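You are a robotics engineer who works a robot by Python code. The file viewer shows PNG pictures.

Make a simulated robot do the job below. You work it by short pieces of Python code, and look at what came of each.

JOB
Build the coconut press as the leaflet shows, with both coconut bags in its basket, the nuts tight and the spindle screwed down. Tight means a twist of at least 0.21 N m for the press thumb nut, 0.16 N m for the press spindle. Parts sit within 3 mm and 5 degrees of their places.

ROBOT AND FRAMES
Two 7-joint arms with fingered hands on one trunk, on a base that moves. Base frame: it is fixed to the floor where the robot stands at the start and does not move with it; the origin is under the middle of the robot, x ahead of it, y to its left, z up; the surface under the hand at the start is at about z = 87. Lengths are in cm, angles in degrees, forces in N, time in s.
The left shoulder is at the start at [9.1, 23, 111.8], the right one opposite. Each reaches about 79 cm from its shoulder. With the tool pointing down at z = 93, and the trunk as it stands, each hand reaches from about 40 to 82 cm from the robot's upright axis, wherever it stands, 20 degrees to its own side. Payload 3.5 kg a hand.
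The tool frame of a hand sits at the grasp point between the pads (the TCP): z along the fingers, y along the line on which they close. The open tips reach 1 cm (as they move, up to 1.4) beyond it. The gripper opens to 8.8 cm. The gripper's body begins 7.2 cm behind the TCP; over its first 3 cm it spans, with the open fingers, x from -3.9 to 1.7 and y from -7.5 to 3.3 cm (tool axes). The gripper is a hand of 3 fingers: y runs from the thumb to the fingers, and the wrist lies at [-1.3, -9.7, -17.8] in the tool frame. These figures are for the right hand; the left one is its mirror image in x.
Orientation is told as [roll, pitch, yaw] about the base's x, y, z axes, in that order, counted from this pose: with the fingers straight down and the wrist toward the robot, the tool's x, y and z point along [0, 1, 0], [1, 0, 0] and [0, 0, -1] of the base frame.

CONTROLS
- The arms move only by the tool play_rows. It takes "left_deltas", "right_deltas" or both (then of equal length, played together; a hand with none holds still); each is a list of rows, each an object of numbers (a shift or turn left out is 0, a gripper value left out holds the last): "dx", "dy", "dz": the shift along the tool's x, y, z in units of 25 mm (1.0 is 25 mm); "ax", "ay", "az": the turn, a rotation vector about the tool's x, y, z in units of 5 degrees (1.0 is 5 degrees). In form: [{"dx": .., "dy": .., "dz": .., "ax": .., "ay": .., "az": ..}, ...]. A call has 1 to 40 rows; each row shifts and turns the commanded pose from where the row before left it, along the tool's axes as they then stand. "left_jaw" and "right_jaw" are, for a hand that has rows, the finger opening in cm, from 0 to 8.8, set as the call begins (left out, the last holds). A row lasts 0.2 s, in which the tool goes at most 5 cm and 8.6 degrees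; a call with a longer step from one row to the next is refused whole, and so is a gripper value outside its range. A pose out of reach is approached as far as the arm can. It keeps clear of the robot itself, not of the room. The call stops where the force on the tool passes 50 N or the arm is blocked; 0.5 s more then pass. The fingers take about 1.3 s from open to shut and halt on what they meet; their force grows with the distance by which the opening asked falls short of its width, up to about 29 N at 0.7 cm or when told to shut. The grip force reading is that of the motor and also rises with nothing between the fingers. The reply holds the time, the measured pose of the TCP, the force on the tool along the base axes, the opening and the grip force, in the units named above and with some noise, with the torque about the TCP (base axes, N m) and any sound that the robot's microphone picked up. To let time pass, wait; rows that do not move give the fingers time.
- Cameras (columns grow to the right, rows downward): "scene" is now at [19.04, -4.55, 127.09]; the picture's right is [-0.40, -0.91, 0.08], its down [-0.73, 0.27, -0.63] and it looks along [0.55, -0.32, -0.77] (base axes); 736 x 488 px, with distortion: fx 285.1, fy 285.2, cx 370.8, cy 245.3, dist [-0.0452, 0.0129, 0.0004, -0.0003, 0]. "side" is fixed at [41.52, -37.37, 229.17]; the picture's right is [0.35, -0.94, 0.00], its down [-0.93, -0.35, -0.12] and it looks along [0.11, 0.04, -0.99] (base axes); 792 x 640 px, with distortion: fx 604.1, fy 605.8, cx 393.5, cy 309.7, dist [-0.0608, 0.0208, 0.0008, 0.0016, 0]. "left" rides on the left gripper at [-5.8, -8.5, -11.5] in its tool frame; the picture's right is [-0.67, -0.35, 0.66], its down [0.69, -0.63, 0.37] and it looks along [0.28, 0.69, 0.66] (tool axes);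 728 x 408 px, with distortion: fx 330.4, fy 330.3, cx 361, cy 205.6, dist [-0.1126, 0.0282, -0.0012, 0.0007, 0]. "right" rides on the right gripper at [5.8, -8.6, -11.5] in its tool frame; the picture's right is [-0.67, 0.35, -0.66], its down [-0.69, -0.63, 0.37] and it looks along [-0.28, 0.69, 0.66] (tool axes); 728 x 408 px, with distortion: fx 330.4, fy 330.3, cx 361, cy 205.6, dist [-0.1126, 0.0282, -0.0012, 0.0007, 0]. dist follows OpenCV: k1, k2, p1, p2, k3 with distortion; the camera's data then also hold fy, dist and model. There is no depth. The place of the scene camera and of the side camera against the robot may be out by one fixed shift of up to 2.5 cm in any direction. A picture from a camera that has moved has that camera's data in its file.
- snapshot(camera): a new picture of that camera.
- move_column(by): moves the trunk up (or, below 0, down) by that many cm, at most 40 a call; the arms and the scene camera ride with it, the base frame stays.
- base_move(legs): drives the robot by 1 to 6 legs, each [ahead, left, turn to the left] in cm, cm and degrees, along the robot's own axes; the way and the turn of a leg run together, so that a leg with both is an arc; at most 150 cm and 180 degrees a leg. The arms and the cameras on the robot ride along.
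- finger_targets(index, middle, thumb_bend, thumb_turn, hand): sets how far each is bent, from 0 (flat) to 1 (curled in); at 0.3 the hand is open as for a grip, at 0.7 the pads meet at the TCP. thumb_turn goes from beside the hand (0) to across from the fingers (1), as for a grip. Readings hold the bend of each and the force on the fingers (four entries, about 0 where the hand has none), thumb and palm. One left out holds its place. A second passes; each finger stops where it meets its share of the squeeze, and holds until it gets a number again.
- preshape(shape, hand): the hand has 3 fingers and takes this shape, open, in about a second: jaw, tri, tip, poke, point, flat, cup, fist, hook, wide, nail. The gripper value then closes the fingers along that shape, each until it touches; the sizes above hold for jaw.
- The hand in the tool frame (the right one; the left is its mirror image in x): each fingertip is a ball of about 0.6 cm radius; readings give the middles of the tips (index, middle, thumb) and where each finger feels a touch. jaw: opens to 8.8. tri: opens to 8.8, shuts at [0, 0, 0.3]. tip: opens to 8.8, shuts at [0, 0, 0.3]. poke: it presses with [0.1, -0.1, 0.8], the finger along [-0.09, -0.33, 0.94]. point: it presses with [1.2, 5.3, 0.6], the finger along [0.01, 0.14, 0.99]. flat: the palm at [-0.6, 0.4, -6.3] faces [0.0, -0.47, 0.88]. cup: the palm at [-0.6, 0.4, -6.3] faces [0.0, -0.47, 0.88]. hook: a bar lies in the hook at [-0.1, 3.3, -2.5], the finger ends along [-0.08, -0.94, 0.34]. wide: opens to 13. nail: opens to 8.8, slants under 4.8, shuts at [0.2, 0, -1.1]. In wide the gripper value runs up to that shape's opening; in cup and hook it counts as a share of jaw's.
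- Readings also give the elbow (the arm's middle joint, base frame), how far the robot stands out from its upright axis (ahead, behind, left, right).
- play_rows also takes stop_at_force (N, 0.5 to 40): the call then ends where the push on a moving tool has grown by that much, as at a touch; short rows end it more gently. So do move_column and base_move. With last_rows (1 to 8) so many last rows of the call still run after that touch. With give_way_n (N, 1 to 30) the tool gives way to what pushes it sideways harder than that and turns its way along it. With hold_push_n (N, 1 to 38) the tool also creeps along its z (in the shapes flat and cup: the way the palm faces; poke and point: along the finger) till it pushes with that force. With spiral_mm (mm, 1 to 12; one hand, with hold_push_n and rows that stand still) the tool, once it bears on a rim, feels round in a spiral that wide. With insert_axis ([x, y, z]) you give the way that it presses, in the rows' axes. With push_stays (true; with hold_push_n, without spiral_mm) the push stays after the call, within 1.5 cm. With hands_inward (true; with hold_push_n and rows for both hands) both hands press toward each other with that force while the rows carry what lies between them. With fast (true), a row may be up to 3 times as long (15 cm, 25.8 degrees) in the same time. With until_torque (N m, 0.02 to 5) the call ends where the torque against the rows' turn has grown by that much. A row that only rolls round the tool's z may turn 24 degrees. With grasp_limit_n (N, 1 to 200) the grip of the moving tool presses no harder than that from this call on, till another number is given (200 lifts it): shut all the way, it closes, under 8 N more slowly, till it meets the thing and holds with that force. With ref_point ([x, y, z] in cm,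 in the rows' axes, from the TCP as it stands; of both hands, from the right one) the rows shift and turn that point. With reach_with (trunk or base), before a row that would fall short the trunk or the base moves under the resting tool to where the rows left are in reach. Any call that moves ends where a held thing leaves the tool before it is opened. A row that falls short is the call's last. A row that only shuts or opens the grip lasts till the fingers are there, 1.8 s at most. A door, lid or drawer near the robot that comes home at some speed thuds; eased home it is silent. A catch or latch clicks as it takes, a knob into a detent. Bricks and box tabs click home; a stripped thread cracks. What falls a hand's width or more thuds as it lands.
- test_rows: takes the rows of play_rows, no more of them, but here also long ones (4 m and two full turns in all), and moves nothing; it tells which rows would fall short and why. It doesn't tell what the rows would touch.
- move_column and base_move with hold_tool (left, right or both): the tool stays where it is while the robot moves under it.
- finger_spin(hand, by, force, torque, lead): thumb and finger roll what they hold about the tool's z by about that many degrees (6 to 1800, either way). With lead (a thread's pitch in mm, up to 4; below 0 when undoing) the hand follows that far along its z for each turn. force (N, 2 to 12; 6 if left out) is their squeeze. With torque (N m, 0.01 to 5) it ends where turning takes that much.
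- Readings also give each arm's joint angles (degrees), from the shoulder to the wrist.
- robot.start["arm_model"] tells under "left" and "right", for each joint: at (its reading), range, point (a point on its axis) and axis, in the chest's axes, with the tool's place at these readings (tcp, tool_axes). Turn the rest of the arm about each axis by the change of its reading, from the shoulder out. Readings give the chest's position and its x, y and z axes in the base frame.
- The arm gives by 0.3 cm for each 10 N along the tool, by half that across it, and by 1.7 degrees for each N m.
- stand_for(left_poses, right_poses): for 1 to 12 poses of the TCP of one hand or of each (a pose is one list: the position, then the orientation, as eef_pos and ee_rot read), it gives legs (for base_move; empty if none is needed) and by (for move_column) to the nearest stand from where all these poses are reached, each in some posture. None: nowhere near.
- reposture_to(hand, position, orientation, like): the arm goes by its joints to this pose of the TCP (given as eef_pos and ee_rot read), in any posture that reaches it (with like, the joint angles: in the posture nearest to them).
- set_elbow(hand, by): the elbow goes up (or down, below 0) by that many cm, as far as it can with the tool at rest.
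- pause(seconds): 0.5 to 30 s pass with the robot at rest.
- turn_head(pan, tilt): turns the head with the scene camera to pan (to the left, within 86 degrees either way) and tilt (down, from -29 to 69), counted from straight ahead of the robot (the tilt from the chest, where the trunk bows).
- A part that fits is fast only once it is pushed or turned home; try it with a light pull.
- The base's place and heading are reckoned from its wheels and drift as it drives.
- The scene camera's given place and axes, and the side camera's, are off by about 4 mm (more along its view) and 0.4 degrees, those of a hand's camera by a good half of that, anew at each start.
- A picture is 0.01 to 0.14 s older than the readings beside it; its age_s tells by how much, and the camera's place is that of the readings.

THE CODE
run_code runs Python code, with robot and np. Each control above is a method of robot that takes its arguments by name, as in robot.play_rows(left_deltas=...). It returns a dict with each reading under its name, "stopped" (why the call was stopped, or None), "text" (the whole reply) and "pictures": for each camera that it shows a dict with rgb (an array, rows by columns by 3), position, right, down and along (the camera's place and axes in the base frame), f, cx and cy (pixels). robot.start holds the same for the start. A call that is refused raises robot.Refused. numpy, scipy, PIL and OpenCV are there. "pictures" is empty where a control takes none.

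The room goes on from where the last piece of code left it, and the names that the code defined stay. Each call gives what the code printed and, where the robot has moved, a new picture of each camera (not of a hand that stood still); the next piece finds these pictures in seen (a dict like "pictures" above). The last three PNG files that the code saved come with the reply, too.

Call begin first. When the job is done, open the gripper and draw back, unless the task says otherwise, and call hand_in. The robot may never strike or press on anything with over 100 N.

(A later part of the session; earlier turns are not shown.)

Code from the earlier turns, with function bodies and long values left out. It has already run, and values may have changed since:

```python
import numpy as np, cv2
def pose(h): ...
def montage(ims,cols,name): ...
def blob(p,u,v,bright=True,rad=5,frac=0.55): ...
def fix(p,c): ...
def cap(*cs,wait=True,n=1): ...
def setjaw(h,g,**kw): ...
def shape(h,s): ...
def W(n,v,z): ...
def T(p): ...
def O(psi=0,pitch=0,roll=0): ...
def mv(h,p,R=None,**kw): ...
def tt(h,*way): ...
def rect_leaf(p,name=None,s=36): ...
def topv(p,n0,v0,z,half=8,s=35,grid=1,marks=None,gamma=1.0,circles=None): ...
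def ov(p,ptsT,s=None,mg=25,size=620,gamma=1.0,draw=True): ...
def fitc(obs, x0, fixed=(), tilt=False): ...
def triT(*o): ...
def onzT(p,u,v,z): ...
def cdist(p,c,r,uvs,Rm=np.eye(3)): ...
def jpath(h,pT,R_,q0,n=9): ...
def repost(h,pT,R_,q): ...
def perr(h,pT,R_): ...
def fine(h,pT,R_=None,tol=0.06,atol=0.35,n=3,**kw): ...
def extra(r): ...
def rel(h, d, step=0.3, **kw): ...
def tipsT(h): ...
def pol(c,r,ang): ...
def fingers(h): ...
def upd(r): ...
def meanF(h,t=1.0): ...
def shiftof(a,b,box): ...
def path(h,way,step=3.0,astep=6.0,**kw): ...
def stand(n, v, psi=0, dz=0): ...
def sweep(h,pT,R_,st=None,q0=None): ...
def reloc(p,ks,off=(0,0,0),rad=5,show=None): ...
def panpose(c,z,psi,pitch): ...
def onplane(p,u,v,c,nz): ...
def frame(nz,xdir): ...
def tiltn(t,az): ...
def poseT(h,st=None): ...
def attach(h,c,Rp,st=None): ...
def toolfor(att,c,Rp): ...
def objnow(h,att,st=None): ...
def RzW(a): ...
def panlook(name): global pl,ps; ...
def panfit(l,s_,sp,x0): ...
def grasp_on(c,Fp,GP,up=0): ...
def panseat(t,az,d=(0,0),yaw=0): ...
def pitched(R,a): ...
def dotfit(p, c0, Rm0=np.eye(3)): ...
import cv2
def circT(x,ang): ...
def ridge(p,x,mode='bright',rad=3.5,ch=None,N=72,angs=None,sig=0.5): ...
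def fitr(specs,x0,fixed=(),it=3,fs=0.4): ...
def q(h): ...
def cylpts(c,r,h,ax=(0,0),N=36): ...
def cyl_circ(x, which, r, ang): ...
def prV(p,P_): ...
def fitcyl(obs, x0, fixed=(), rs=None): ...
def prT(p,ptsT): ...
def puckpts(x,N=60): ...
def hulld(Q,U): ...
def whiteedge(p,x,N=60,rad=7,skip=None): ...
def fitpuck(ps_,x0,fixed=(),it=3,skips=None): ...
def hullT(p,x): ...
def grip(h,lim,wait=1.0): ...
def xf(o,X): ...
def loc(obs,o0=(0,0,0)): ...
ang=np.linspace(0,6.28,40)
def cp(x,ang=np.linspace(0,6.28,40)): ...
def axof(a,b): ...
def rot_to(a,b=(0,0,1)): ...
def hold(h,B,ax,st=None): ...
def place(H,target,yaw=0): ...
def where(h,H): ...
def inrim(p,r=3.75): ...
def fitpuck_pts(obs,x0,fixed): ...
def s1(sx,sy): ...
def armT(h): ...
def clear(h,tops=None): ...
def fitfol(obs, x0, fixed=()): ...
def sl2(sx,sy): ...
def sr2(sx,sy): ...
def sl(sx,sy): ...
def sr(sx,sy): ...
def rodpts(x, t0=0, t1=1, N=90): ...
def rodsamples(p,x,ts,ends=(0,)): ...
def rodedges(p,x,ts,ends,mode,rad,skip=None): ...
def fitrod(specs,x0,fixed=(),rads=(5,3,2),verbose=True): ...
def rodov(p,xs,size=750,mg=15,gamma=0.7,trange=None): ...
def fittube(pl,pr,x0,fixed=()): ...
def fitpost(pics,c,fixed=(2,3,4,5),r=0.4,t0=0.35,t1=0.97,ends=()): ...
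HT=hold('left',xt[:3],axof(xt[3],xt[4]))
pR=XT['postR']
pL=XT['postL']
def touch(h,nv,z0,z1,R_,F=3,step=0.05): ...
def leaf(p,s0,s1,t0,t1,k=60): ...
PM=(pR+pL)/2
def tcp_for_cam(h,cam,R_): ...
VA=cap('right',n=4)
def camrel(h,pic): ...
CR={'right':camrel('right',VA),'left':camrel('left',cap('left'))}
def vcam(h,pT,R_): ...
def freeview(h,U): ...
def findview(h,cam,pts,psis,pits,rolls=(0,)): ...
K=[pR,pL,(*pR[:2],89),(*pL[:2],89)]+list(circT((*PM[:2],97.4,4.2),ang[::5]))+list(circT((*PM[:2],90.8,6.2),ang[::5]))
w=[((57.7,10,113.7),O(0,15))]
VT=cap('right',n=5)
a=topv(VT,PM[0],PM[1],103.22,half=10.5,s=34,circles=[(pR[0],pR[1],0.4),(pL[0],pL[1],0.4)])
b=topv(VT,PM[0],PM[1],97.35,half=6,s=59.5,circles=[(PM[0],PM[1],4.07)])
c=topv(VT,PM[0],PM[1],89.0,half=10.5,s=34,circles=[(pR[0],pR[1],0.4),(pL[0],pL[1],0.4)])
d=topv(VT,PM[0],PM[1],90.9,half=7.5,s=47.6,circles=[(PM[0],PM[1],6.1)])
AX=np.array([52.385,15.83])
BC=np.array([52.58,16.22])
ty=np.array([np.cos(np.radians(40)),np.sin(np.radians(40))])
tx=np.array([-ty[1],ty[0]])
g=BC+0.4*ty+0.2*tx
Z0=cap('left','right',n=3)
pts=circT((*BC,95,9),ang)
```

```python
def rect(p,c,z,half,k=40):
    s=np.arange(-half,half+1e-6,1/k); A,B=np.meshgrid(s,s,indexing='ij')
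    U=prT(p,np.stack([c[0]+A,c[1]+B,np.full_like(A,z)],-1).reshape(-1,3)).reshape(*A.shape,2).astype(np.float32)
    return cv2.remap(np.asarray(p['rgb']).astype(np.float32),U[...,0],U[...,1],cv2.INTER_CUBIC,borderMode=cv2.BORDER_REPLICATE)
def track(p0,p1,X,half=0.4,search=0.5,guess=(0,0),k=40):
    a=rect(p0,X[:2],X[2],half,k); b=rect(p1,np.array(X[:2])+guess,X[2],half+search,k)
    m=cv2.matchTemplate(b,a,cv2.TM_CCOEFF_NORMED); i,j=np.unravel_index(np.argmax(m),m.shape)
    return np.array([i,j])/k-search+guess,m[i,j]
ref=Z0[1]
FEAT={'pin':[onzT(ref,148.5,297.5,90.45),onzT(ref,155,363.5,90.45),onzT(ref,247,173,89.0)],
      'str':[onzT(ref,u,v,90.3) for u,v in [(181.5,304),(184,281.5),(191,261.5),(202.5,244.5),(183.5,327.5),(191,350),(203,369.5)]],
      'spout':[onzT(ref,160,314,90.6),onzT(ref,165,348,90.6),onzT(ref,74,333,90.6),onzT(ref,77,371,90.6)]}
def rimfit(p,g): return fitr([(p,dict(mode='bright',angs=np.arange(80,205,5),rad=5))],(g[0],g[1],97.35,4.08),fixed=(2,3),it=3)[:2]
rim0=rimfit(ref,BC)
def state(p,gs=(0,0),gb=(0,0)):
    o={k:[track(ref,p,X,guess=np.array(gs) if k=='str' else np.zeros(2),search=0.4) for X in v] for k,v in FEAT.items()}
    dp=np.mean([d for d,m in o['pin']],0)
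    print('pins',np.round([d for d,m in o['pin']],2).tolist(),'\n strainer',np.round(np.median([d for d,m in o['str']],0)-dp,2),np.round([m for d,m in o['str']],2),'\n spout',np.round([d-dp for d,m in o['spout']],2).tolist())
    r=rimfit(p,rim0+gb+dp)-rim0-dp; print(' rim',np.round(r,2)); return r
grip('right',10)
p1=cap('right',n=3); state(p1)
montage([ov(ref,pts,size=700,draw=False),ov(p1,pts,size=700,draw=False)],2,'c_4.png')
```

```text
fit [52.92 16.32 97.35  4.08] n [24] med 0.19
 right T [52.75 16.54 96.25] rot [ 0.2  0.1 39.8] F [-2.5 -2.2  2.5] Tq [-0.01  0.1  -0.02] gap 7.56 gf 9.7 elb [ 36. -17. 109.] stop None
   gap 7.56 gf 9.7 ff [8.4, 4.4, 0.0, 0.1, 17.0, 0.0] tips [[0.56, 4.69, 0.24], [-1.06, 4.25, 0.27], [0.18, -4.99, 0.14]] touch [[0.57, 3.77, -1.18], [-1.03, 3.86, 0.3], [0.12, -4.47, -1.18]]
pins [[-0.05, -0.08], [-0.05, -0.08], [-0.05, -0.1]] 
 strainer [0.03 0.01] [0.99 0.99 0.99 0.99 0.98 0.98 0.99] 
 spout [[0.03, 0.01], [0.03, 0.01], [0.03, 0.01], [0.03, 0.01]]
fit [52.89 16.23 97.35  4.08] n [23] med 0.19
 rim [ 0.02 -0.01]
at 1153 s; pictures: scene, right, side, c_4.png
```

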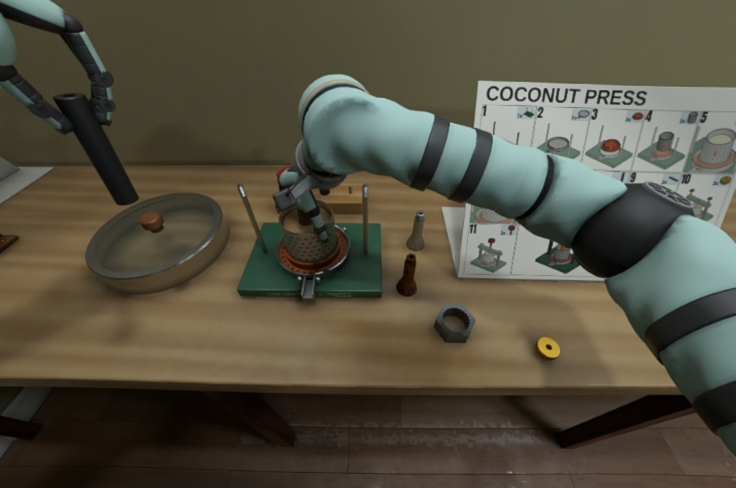

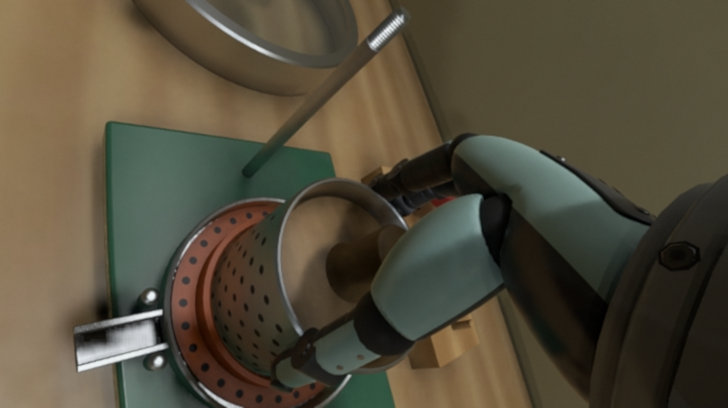

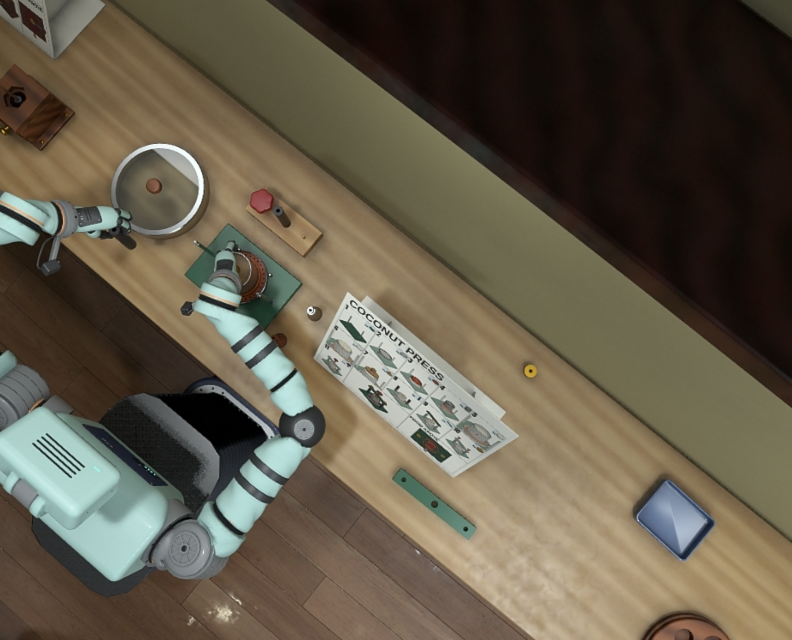

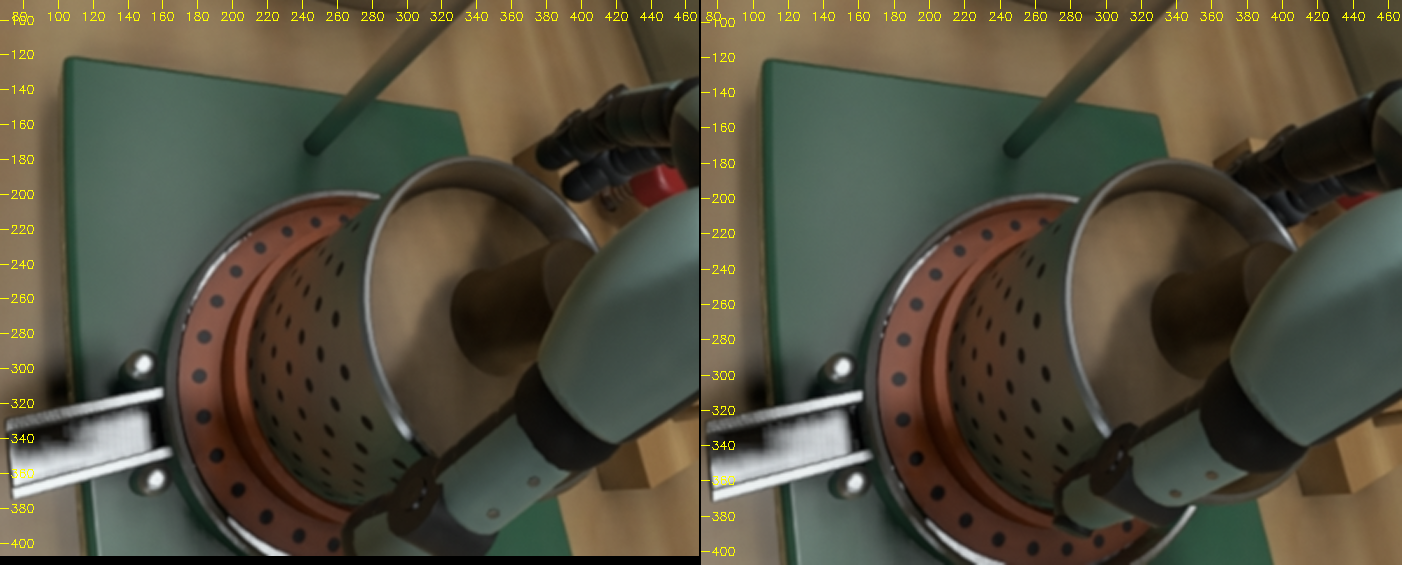

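```python
gs=np.zeros(2); gb=np.zeros(2)
for k in range(2):
    rel('right',(-0.13,-0.25,0.03),step=0.04,stop_at_force=9)
    p1=cap('right',n=3); gb=state(p1,gb=gb); print(meanF('right',0.6)); fingers('right')
montage([ov(ref,pts,size=700,draw=False),ov(p1,pts,size=700,draw=False)],2,'c_5.png')
```

```text
right T [52.64 16.4  96.36] rot [ 0.2  0.1 39.8] F [-0.1  0.9  2.3] Tq [-0.06  0.01 -0.02] gap 7.69 gf 10.0 elb [ 36. -17. 108.] stop None
pins [[-0.03, -0.1], [-0.03, -0.1], [-0.03, -0.12]] 
 strainer [-0.03 -0.02] [0.98 0.99 0.99 0.99 0.97 0.97 0.98] 
 spout [[0.0, 0.01], [0.0, 0.01], [-0.03, -0.02], [-0.03, 0.01]]
fit [52.83 16.11 97.35  4.08] n [23] med 0.2
 rim [-0.07 -0.1 ]
(array([0.54, 0.91, 2.5 ]), array([-0.01,  0.01, -0.01]))
   gap 7.69 gf 10.1 ff [12.0, 3.8, 0.0, 0.0, 14.4, 0.0] tips [[0.56, 4.69, 0.24], [-0.91, 4.2, 0.33], [-0.08, -5.15, 0.02]] touch [[0.48, 3.79, -1.23], [-0.85, 3.88, 0.34], [0.0, -4.49, -1.2]]
 right T [52.6  16.14 96.4 ] rot [ 0.2  0.1 39.8] F [-1.3  1.1  1.8] Tq [ 0.01  0.03 -0.01] gap 7.69 gf 10.0 elb [ 36. -17. 108.] stop None
pins [[0.0, -0.08], [0.0, -0.08], [0.02, -0.05]] 
 strainer [-0.06 -0.21] [0.98 0.99 0.99 0.99 0.92 0.95 0.98] 
 spout [[0.02, -0.01], [0.02, -0.01], [-0.01, -0.01], [-0.06, -0.31]]
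fit [52.78 15.84 97.35  4.08] n [23] med 0.21
 rim [-0.15 -0.41]
(array([0.58, 1.45, 2.8 ]), array([-0.03,  0.01,  0.06]))
   gap 7.69 gf 10.3 ff [13.5, 4.5, 0.0, 0.1, 16.9, 0.0] tips [[0.56, 4.69, 0.24], [-0.91, 4.2, 0.33], [0.02, -5.1, 0.13]] touch [[0.54, 3.86, -1.19], [-0.93, 3.8, 0.29], [-0.08, -4.53, -1.08]]
at 1159 s; pictures: scene, side, c_5.png
```

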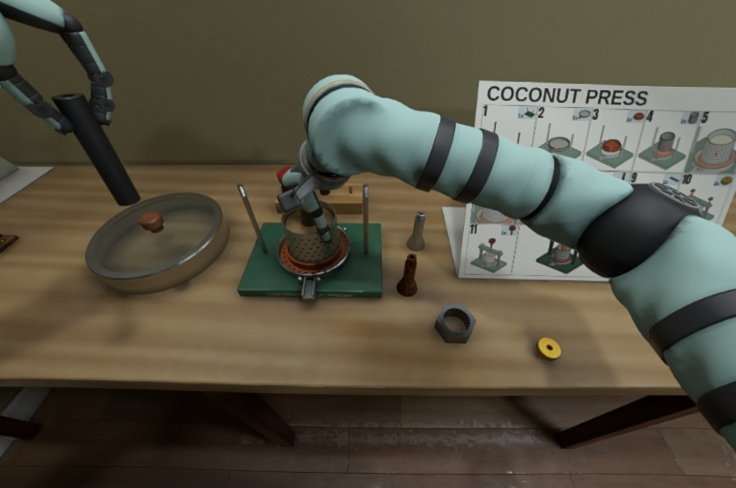

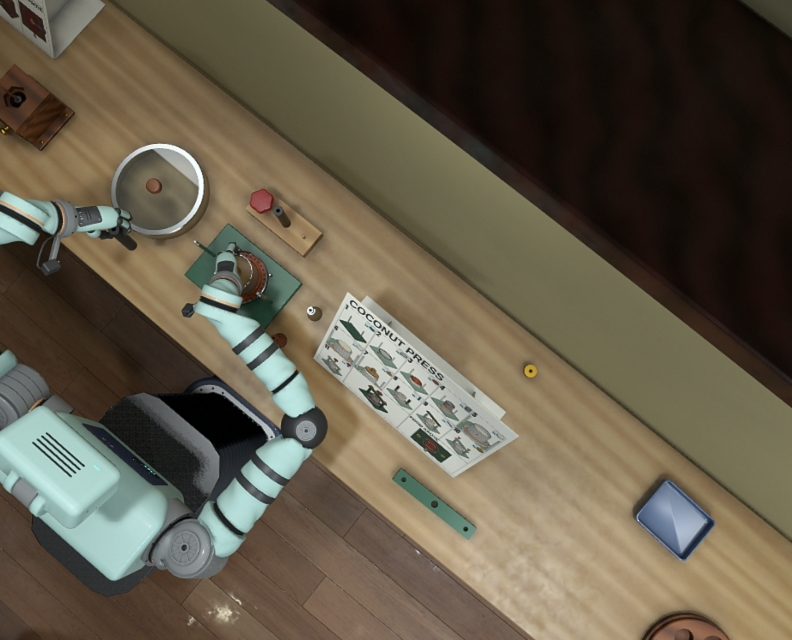

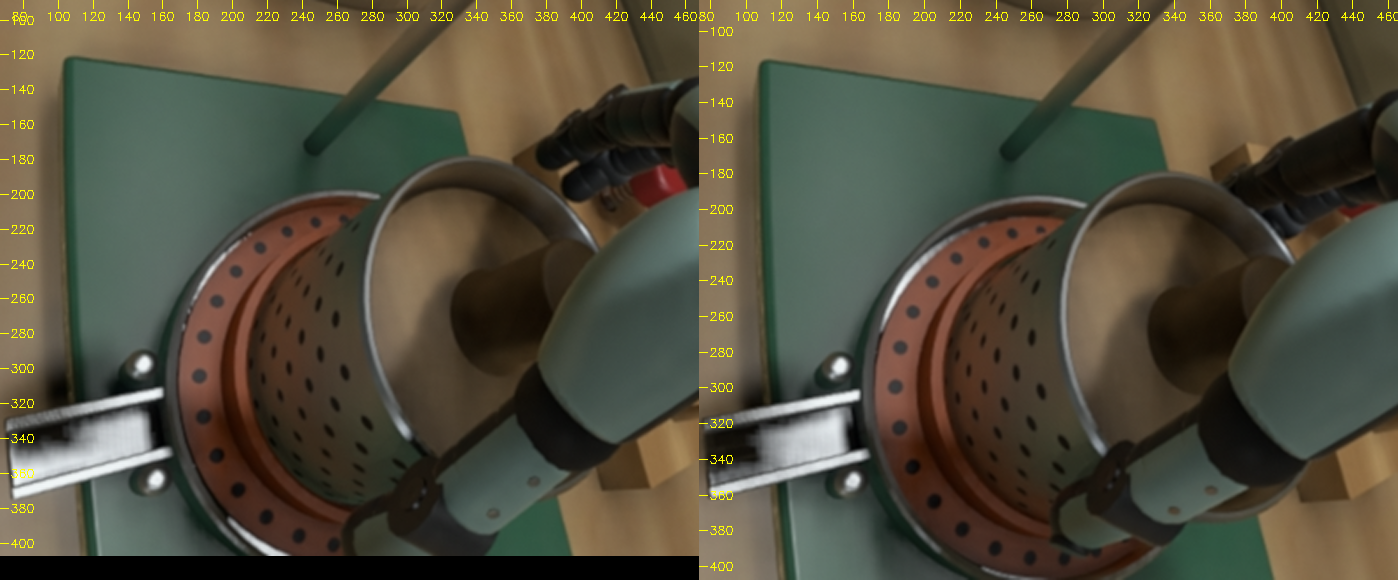

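```python
def state(p,gs=(0,0),gb=(0,0)):
    o={k:[track(ref,p,X,guess=np.array(gs) if k=='str' else np.zeros(2),search=0.4) for X in v] for k,v in FEAT.items()}
    dp=np.mean([d for d,m in o['pin']],0); ds=np.median([d for d,m in o['str']],0)-dp
    print(' strainer',np.round(ds,2),np.round([m for d,m in o['str']],2),'\n spout',np.round([d-dp for d,m in o['spout']],2).tolist())
    r=rimfit(p,rim0+gb+dp)-rim0-dp
    pn=fitr([(p,dict(mode='bright',angs=np.arange(75,150,4),rad=4))],(*(pan0+dp),90.85,6.13),fixed=(2,3))[:2]-pan0-dp
    print(' rim',np.round(r,2),'pan',np.round(pn,2)); return ds,r
pan0=fitr([(ref,dict(mode='bright',angs=np.arange(75,150,4),rad=6))],(52.7,16.1,90.85,6.13),fixed=(2,3))[:2]
gs=np.array([-0.06,-0.21])
rel('right',(-0.16,-0.2,0.03),step=0.04,stop_at_force=9)
p1=cap('right',n=3); gs,gb=state(p1,gs,gb); print(meanF('right',0.6))
montage([ov(ref,pts,size=700,draw=False),ov(p1,pts,size=700,draw=False)],2,'c_6.png')
```

```text
fit [52.65 16.   90.85  6.13] n [19] med 0.2
 right T [52.43 16.14 96.46] rot [ 0.2  0.1 39.8] F [1.8 3.1 4.3] Tq [-0.    0.04  0.01] gap 7.69 gf 9.4 elb [ 36. -17. 108.] stop None
 strainer [-0.13 -0.24] [0.98 0.99 0.99 0.98 0.91 0.93 0.96] 
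 spout [[-0.02, -0.01], [-0.02, -0.01], [-0.02, -0.01], [-0.04, -0.31]]
fit [52.73 15.8  97.35  4.08] n [24] med 0.2
fit [52.68 15.92 90.85  6.13] n [16] med 0.09
 rim [-0.25 -0.48] pan [-0.04 -0.04]
(array([3.37, 3.53, 4.6 ]), array([-0.03, -0.01,  0.02]))
at 1161 s; pictures: scene, side, c_6.png
```

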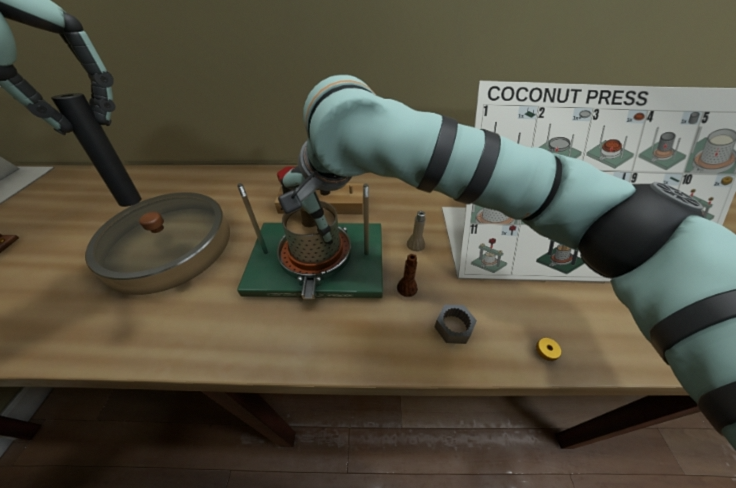

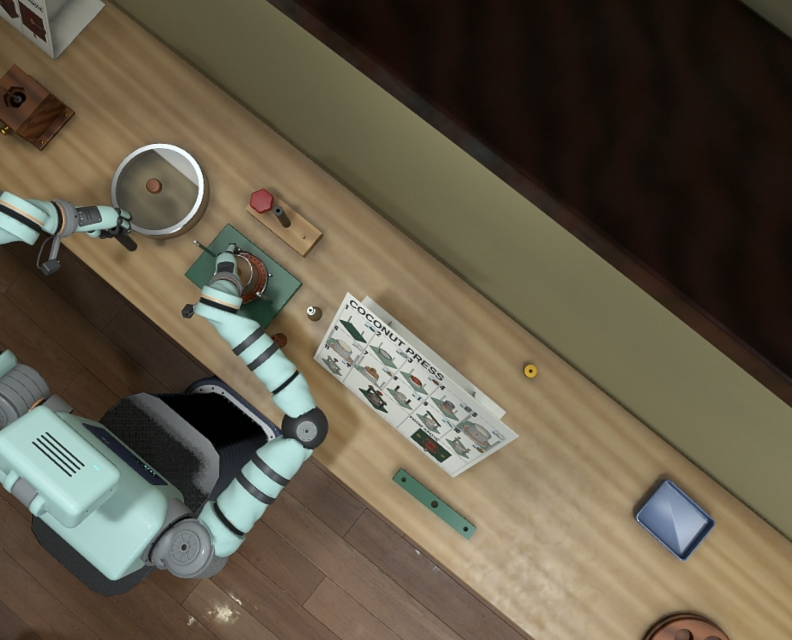

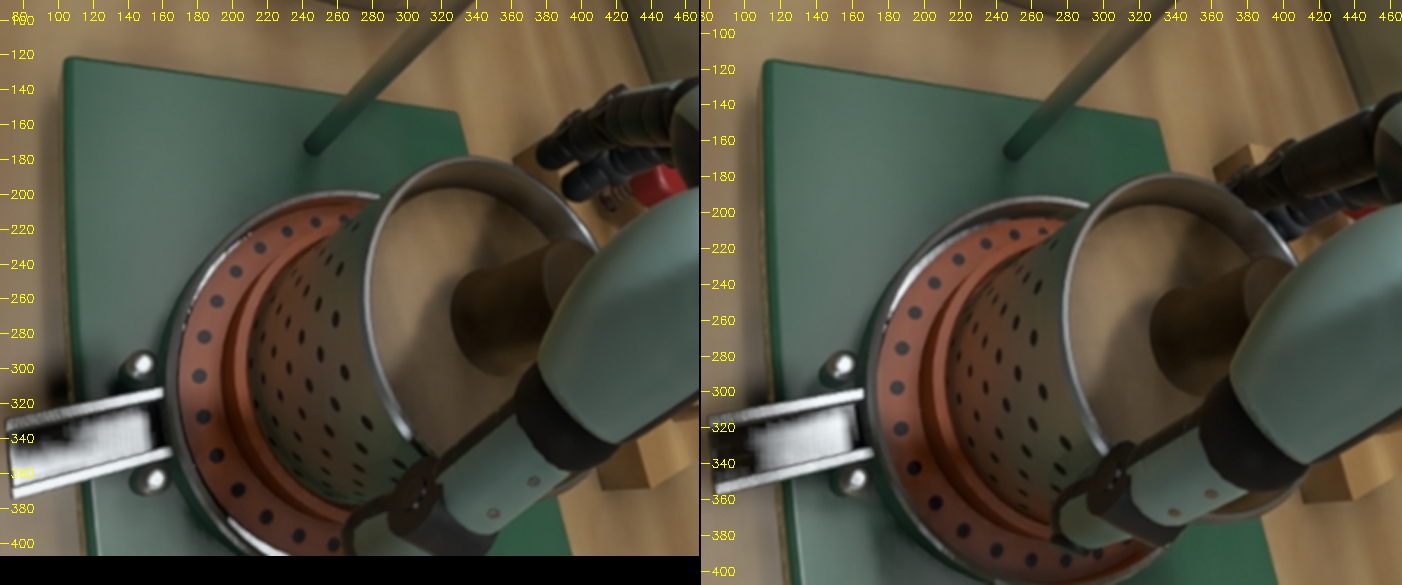

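```python
rel('right',(0,-0.06,0.14),step=0.03)
p1=cap('right',n=3); gs,gb=state(p1,gs,gb); f=meanF('right',0.8)[0]; print(f)
```

```text
right T [52.5  15.98 96.56] rot [ 0.1 -0.1 39.8] F [1.4 3.2 1. ] Tq [ 0.07 -0.05 -0.08] gap 7.78 gf 10.0 elb [ 36. -18. 109.] stop None
 strainer [-0.19 -0.31] [0.94 0.98 0.97 0.98 0.76 0.73 0.91] 
 spout [[0.01, -0.02], [-0.02, 0.01], [-0.17, 0.08], [0.51, 0.08]]
fit [52.44 15.62 97.35  4.08] n [23] med 0.27
fit [52.45 15.74 90.85  6.13] n [16] med 0.09
 rim [-0.37 -0.69] pan [-0.09 -0.25]
[ 0.42  1.29 -0.6 ]
at 1164 s; pictures: scene, side
```

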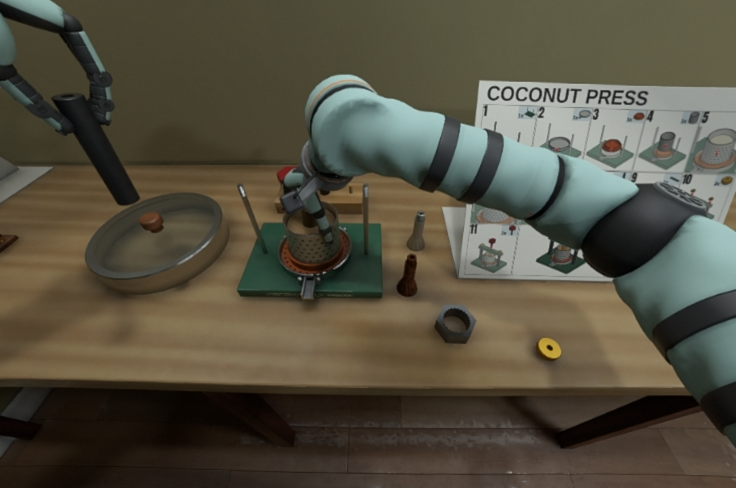

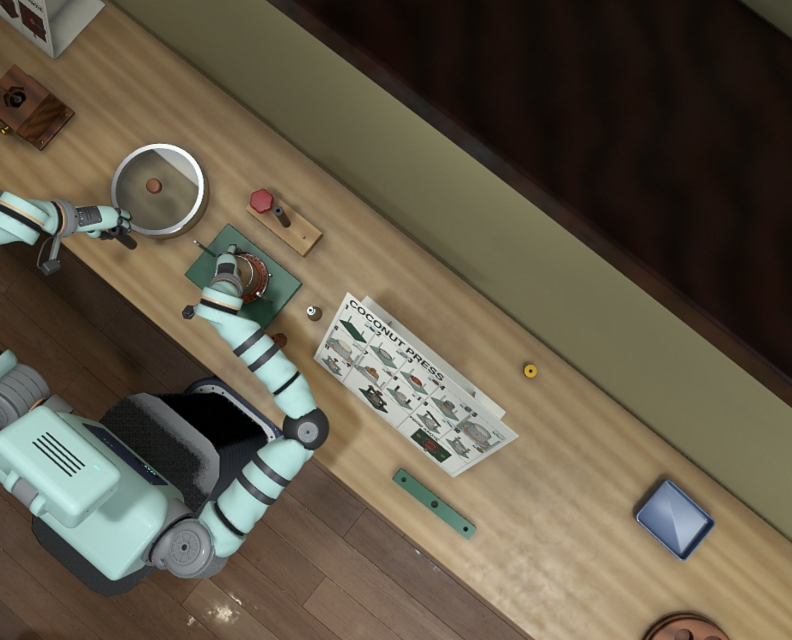

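```python
for k in range(3):
    e=np.array([-0.2,-0.4])-gb
    if np.linalg.norm(e)<0.09: break
    rel('right',(0.8*e[0],0.8*e[1],-0.03),step=0.04)
    p1=cap('right',n=3); gs,gb=state(p1,gs,gb+0.7*e); print(meanF('right',0.6)[0])
setjaw('right',10.8); upd(robot.pause(seconds=0.6)); fingers('right')
p1=cap('right',n=3); gs,gb=state(p1,gs,gb)
rel('right',(0,0,4),step=0.5)
path('right',[((54,15,110),O(35))],step=1.5)
shape('right','jaw'); setjaw('right',0.5)
path('right',[((57.7,10.2,113.7),O(0,15))],step=2)
VT=cap('right',n=5); print(T(VT['position']))
def topcheck(VT,name):
    a=topv(VT,PM[0],PM[1],103.22,half=10.5,s=34,circles=[(pR[0],pR[1],0.4),(pL[0],pL[1],0.4)])
    b=topv(VT,PM[0],PM[1],97.35,half=6,s=59.5,circles=[(*AX,4.07)])
    c=topv(VT,PM[0],PM[1],99.35,half=3,s=119,circles=[(*AX,1.16)])
    d=topv(VT,PM[0],PM[1],90.7,half=7.5,s=47.6,circles=[(*AX,6.1),(*AX,5.15)])
    montage([a,b,c,d],2,name)
topcheck(VT,'c_7.png')
xb=fitr([(VT,dict(mode='bright',N=60,rad=6))],(PM[0],PM[1],97.35,4.07),fixed=(2,))
print([np.round(onzT(VT,*blob(VT,*prT(VT,[c])[0],rad=5),103.22),2) for c in (pR,pL)])
```

```text
right T [52.51 16.16 96.47] rot [ 0.2  0.1 39.7] F [ 0.2 -0.  -0.6] Tq [-0.01 -0.01 -0.01] gap 7.69 gf 9.9 elb [ 36. -17. 109.] stop None
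 strainer [-0.18 -0.34] [0.98 0.98 0.99 0.99 0.91 0.96 0.97] 
 spout [[-0.01, -0.03], [-0.06, -0.03], [-0.03, 0.05], [-0.08, -0.23]]
fit [52.77 15.86 97.35  4.08] n [23] med 0.2
fit [52.61 15.76 90.85  6.13] n [17] med 0.1
 rim [-0.19 -0.46] pan [-0.08 -0.24]
[-0.38  0.82 -1.9 ]
   gap 10.8 gf 0.0 ff [0.0, 0.0, 0.0, 0.0, 0.0, 0.0] tips [[0.44, 6.02, -0.41], [-0.91, 6.02, -0.24], [0.05, -6.04, -0.45]] touch None
 strainer [-0.18 -0.34] [0.98 0.99 0.99 0.99 0.9  0.94 0.97] 
 spout [[-0.01, -0.03], [-0.03, -0.03], [-0.03, 0.05], [-0.08, -0.23]]
fit [52.74 15.82 97.35  4.08] n [23] med 0.18
fit [52.61 15.76 90.85  6.13] n [17] med 0.12
 rim [-0.21 -0.49] pan [-0.07 -0.24]
 right T [ 52.6   16.15 100.53] rot [ 0.2  0.1 39.7] F [0.3 1.  0.1] Tq [ 0.01 -0.03 -0.03] gap 10.8 gf 0.0 elb [ 36. -17. 111.] stop None
 right T [ 53.97  14.89 109.98] rot [-0.1  0.1 35.2] F [-0.   0.1 -0.8] Tq [-0.02 -0.02 -0.02] gap 10.8 gf 0.1 elb [ 36. -16. 117.] stop None
 right T [ 57.71  10.23 113.84] rot [ 0.3 15.1 -0.1] F [ 0.3  0.7 -0.8] Tq [ 0.   -0.04  0.02] gap 0.55 gf 0.0 elb [ 33. -10. 123.] stop None
[ 52.4   15.92 126.75]
fit [52.4  15.78 97.35  4.08] n [60] med 0.01
[array([ 51.83,   7.04, 103.22]), array([ 52.97,  24.77, 103.22])]
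at 1179 s; pictures: scene, right, side, c_7.png
```

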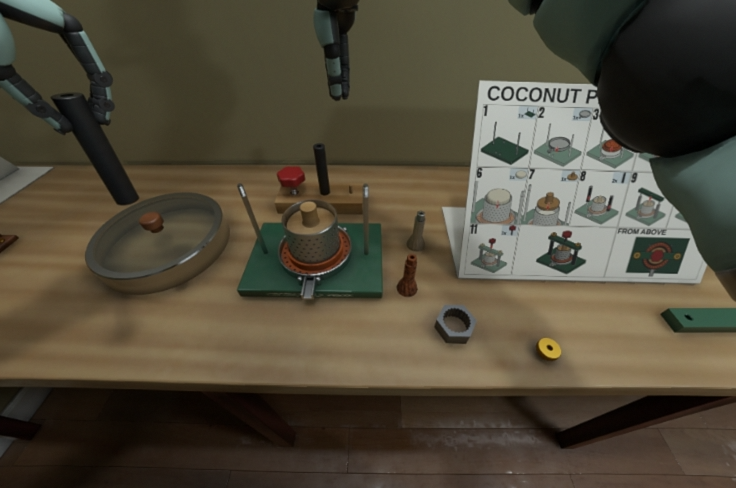

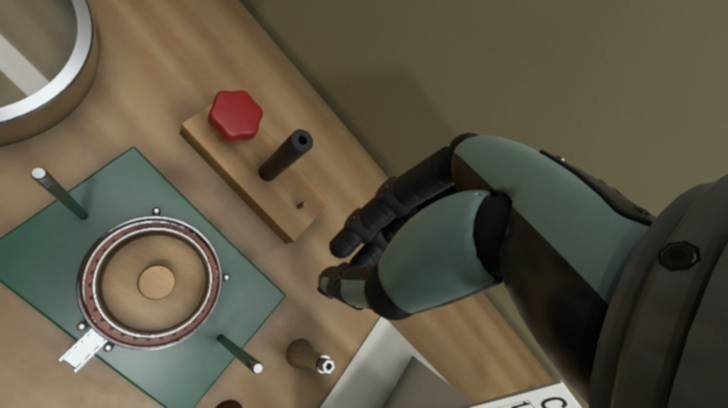

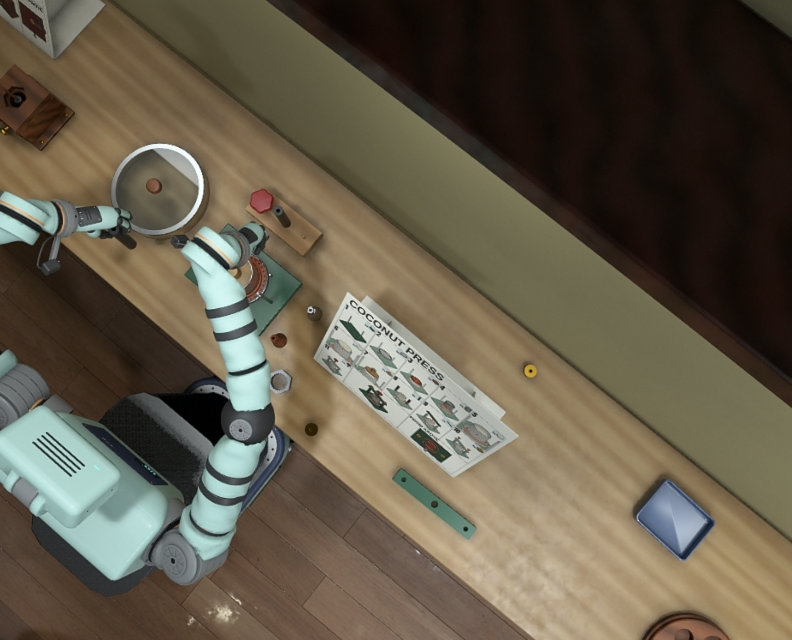

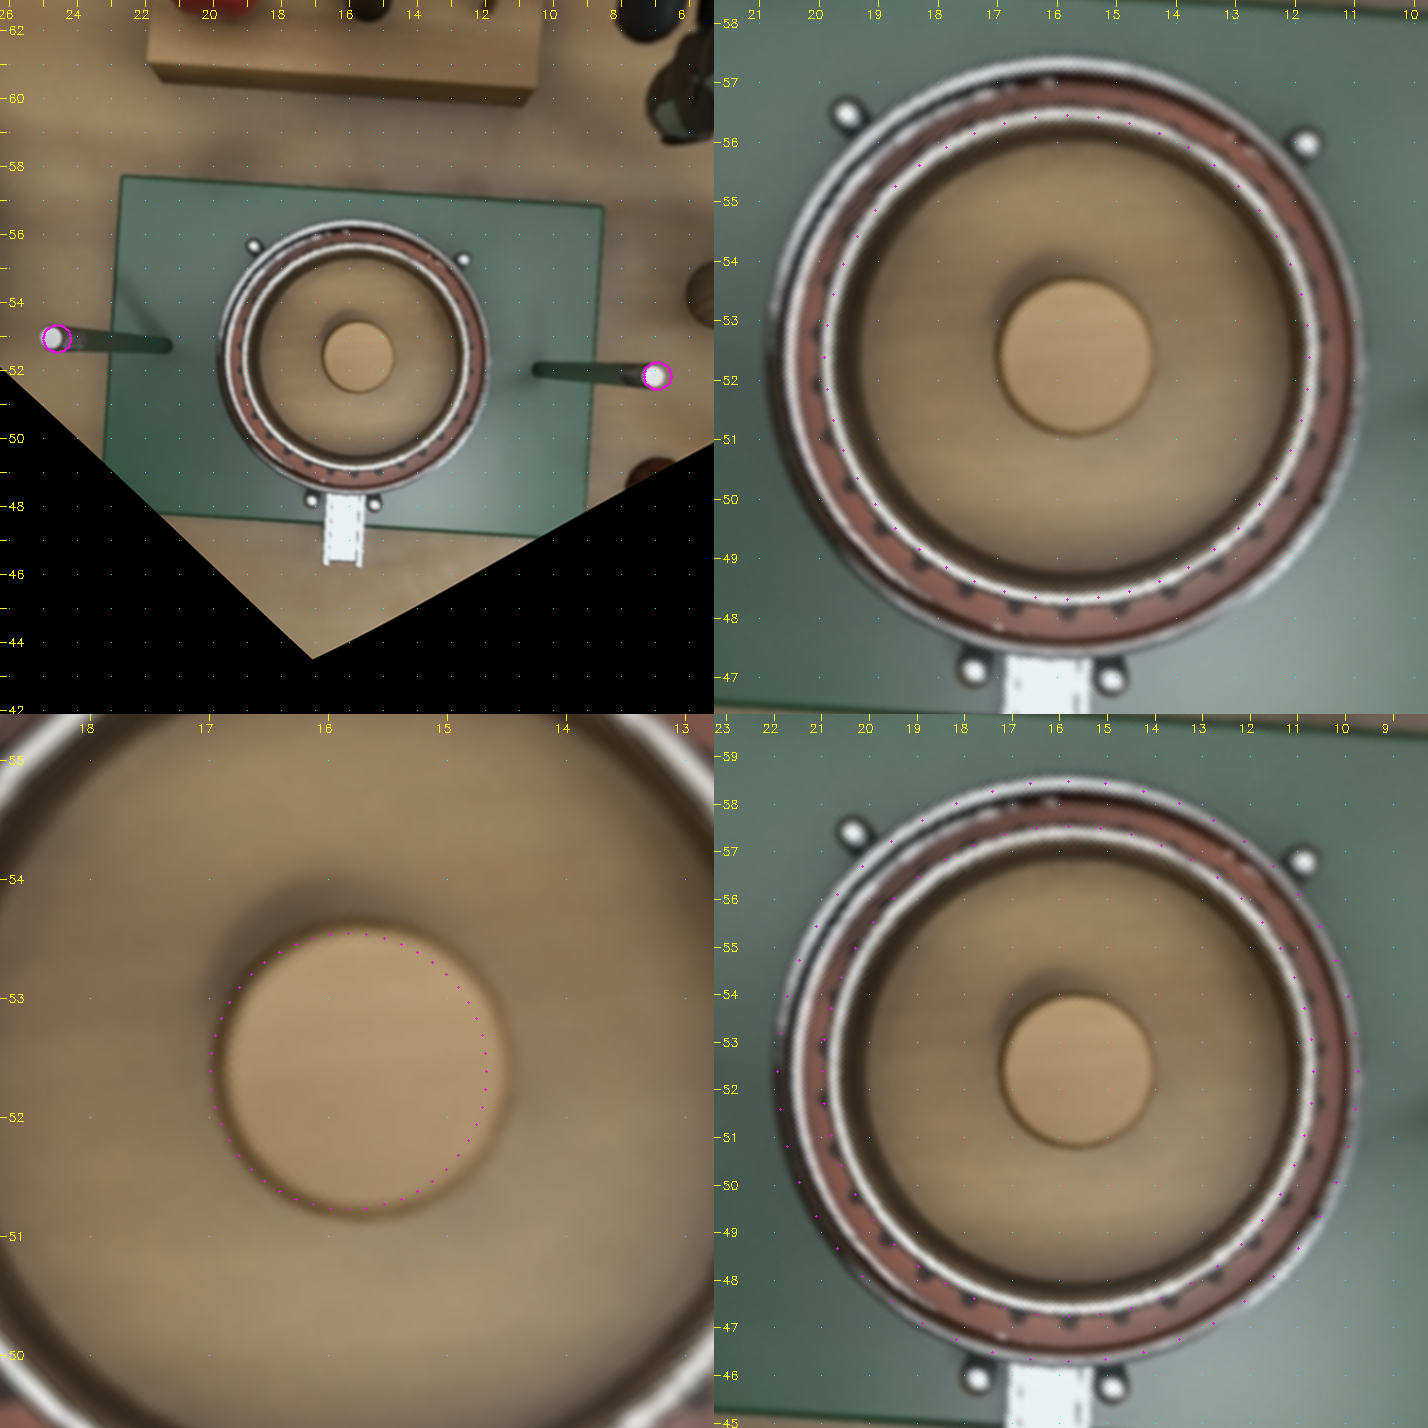

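```python
pR=np.array([51.83,7.0,103.2]); pL=np.array([52.97,24.7,103.2])
K=[(*pR[:2],z) for z in (97,103,110)]
for cam in [(40,-9,117),(43,-10,116),(41,-7,115)]:
    print(cam,findview('right',cam,K,range(30,91,10),range(-15,26,5))[:5])
```

```text
(40, -9, 117) [(76, 60, -5, 0, array([ 49.8,  -3.6, 106.3])), (74, 50, -15, 0, array([ 51.7,  -4.1, 108.1])), (69, 60, -15, 0, array([ 50.7,  -2.1, 108.1])), (55, 60, 0, 0, array([ 49.3,  -4.5, 105.5])), (52, 50, -10, 0, array([ 51.2,  -4.7, 107.2]))]
(43, -10, 116) [(70, 70, -5, 0, array([ 51.7,  -3. , 105.3])), (69, 60, -15, 0, array([ 53.7,  -3.1, 107.1])), (62, 70, -15, 0, array([ 52.3,  -1.4, 107.1])), (51, 70, 0, 0, array([ 51.4,  -3.9, 104.5])), (48, 70, -10, 0, array([ 52. ,  -2.1, 106.2]))]
(41, -7, 115) [(67, 60, -5, 0, array([ 50.8,  -1.6, 104.3])), (63, 50, -15, 0, array([ 52.7,  -2.1, 106.1])), (60, 60, -15, 0, array([ 51.7,  -0.1, 106.1])), (50, 60, -10, 0, array([ 51.3,  -0.8, 105.2])), (46, 60, 0, 0, array([ 50.3,  -2.5, 103.5]))]
at 1179 s; pictures: none, as the robot has not moved
```

```python
w=[((52,2,113),O(35,5)),((48.5,-5,106.5),O(62,-5))]; print(tt('right',*w))
path('right',w,step=2); print(q('right'))
w=[((50,16,116),O(-24)),((pR[0],pR[1],115),O(-22))]; print(tt('left',*w))
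path('left',w,step=1.5,astep=3)
fine('left',*place(HT,(pR[0],pR[1],104.8))); print(where('left',HT))
def meas_tube(post,HT_,show=None):
    pl,pr=cap('left','right',n=3); B,tl=where('left',HT_)
    xt=fitrod([dict(p=pl,ts=np.linspace(0.03,0.5,12),ends=(0,)),dict(p=pr,ts=np.linspace(0.03,0.6,14),ends=(0,))],[*B,*tl,10.57,1.07],fixed=(5,),rads=(9,5,3,2))
    xq=fitrod([dict(p=pl,ts=np.linspace(0.35,0.85,16),mode='any',k=0.6),dict(p=pr,ts=np.linspace(0.55,0.98,20),mode='any',k=0.8)],[post[0],post[1],88.85,0,0,14.35,0.39],fixed=(2,3,4,5))
    print('offset foot-post',np.round(xt[:2]-xq[:2],3),'gap',round(xt[2]-103.2,2))
    if show:
        a=xq.copy(); a[2]=98; a[5]=5.2; b=xt.copy(); b[5]=4
        montage([rodov(pl,[b,a]),rodov(pr,[b,a])],2,show)
    return xt,xq,pl,pr
xt,xq,pl,pr=meas_tube(pR,HT,'s8_7.png')
```

```text
every row is in reach
 right T [ 48.42  -5.25 106.8 ] rot [-0.1 -4.9 62. ] F [-0.3  1.6  0.7] Tq [ 0.03  0.02 -0.02] gap 0.55 gf 0.1 elb [ 29. -34. 108.] stop None
[  77.   57.  -27.  104.  124. -100.   27.]
every row is in reach
 left T [ 51.94   6.96 115.14] rot [ -0.3  -0.1 -22.2] F [ 0.1 -0.4 -0.2] Tq [ 0.01 -0.04  0.  ] gap 1.35 gf 14.1 elb [ 30.  38. 132.] stop None
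 left T [ 51.9    6.66 113.55] rot [  1.2  -0.3 -22.2] F [ 0.3 -0.1  0.2] Tq [ 0.03 -0.01  0.  ] gap 1.35 gf 14.0 elb [ 30.  37. 132.] stop None
(array([ 51.8 ,   6.9 , 104.63]), array([-0.1,  0.1]))
rod [ 51.64   7.14 104.94   1.19  -0.93  10.57   1.07] [31, 40] med 0.12
code154:10: RuntimeWarning: invalid value encountered in sqrt
  for sg in (1,-1): out.append((c,-k*d+sg*np.sqrt(1-k*k)*s,'s'))
rod [51.96  7.26 88.85  0.    0.   14.35  0.38] [26, 29] med 0.21
offset foot-post [-0.32 -0.13] gap 1.74
at 1189 s; pictures: scene, right, left, side, s8_7.png
```

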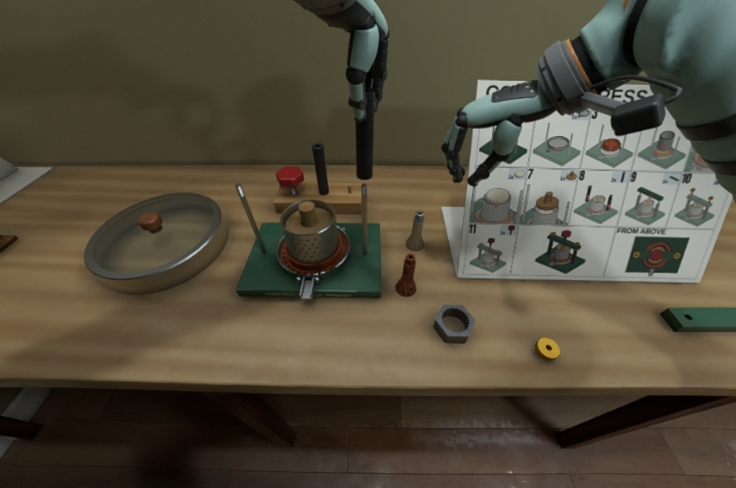

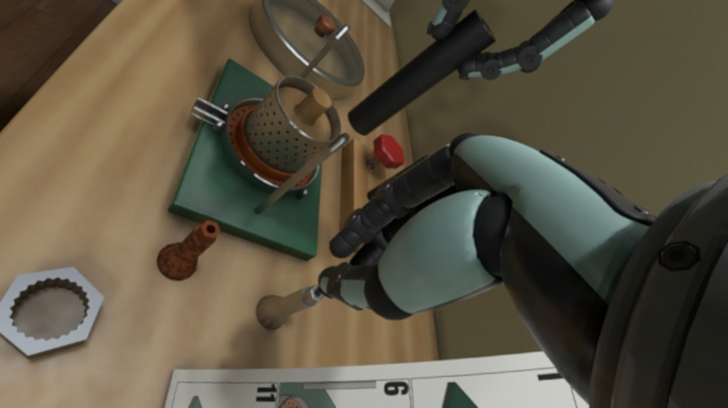

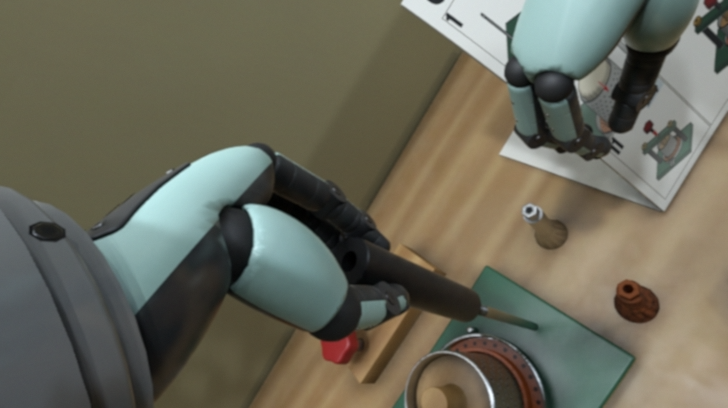

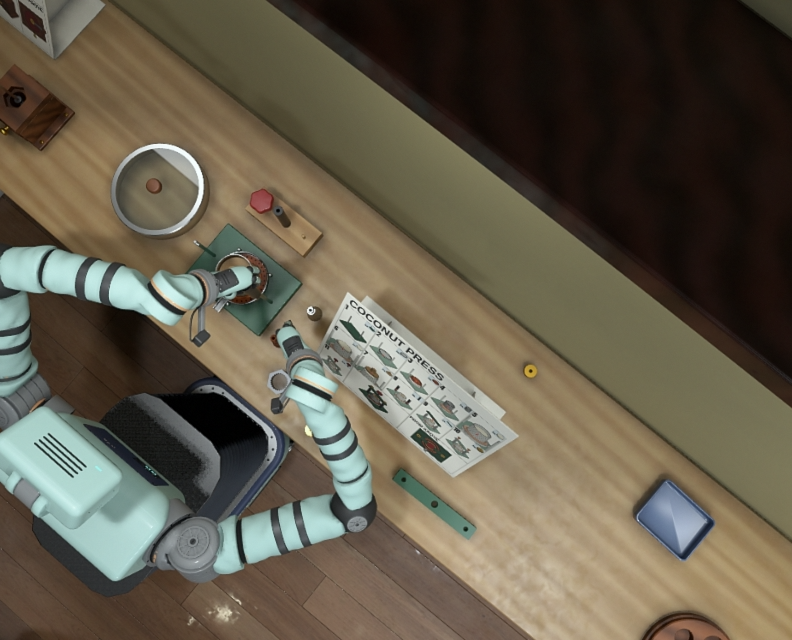

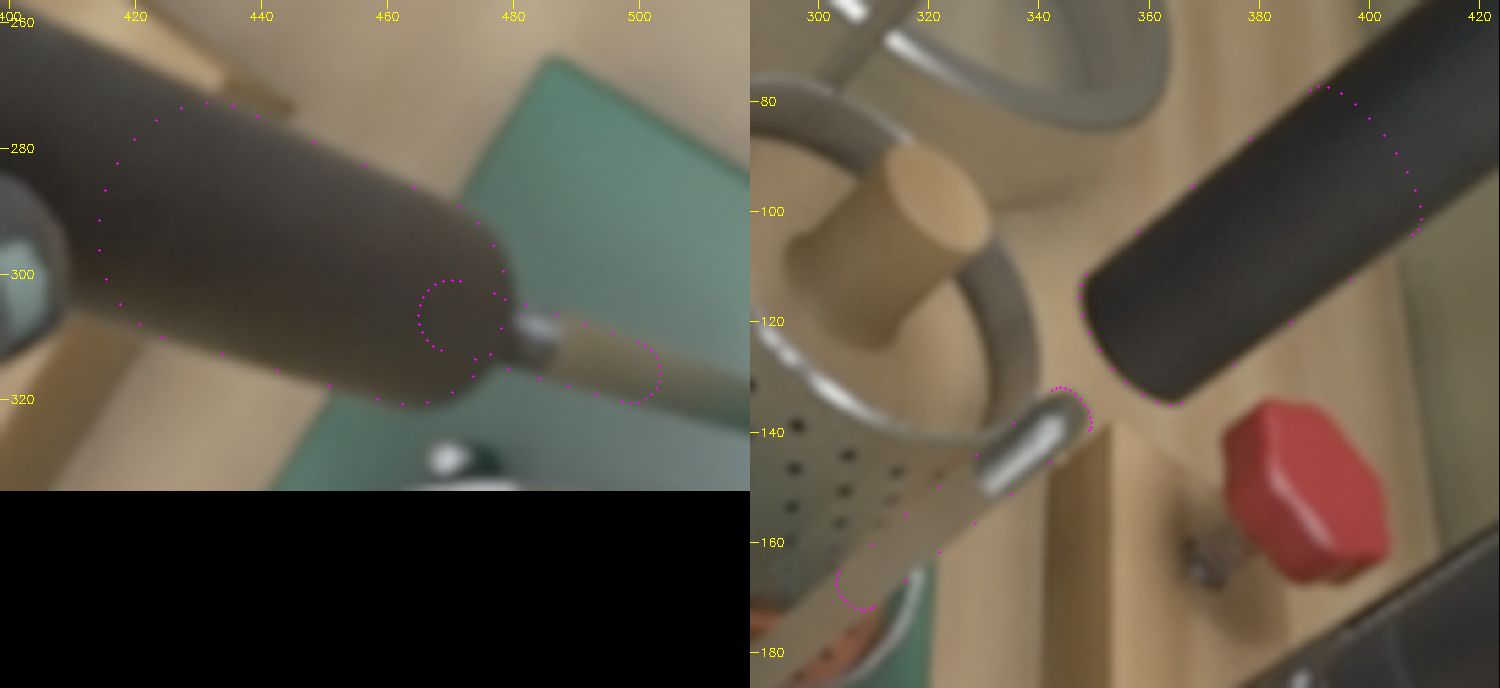

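```python
HT=hold('left',xt[:3],axof(xt[3],xt[4])); tgt=xq[:2].copy()
fine('left',*place(HT,(*tgt,103.75)),tol=0.04,n=5); print(where('left',HT))
xt,xq,pl,pr=meas_tube(tgt,HT,'s8_8.png')
```

```text
left T [ 52.1    6.87 112.37] rot [  1.   -2.1 -22.3] F [-0.3 -0.8 -1. ] Tq [ 0.02 -0.02  0.02] gap 1.27 gf 13.6 elb [ 30.  38. 132.] stop None
(array([ 52.08,   7.2 , 103.74]), array([-0.4, -0.1]))
rod [ 51.75   6.96 103.54   0.44   0.65  10.57   1.07] [36, 40] med 0.1
rod [51.91  7.21 88.85  0.    0.   14.35  0.39] [22, 32] med 0.17
offset foot-post [-0.16 -0.25] gap 0.34
at 1193 s; pictures: scene, left, side, s8_8.png
```

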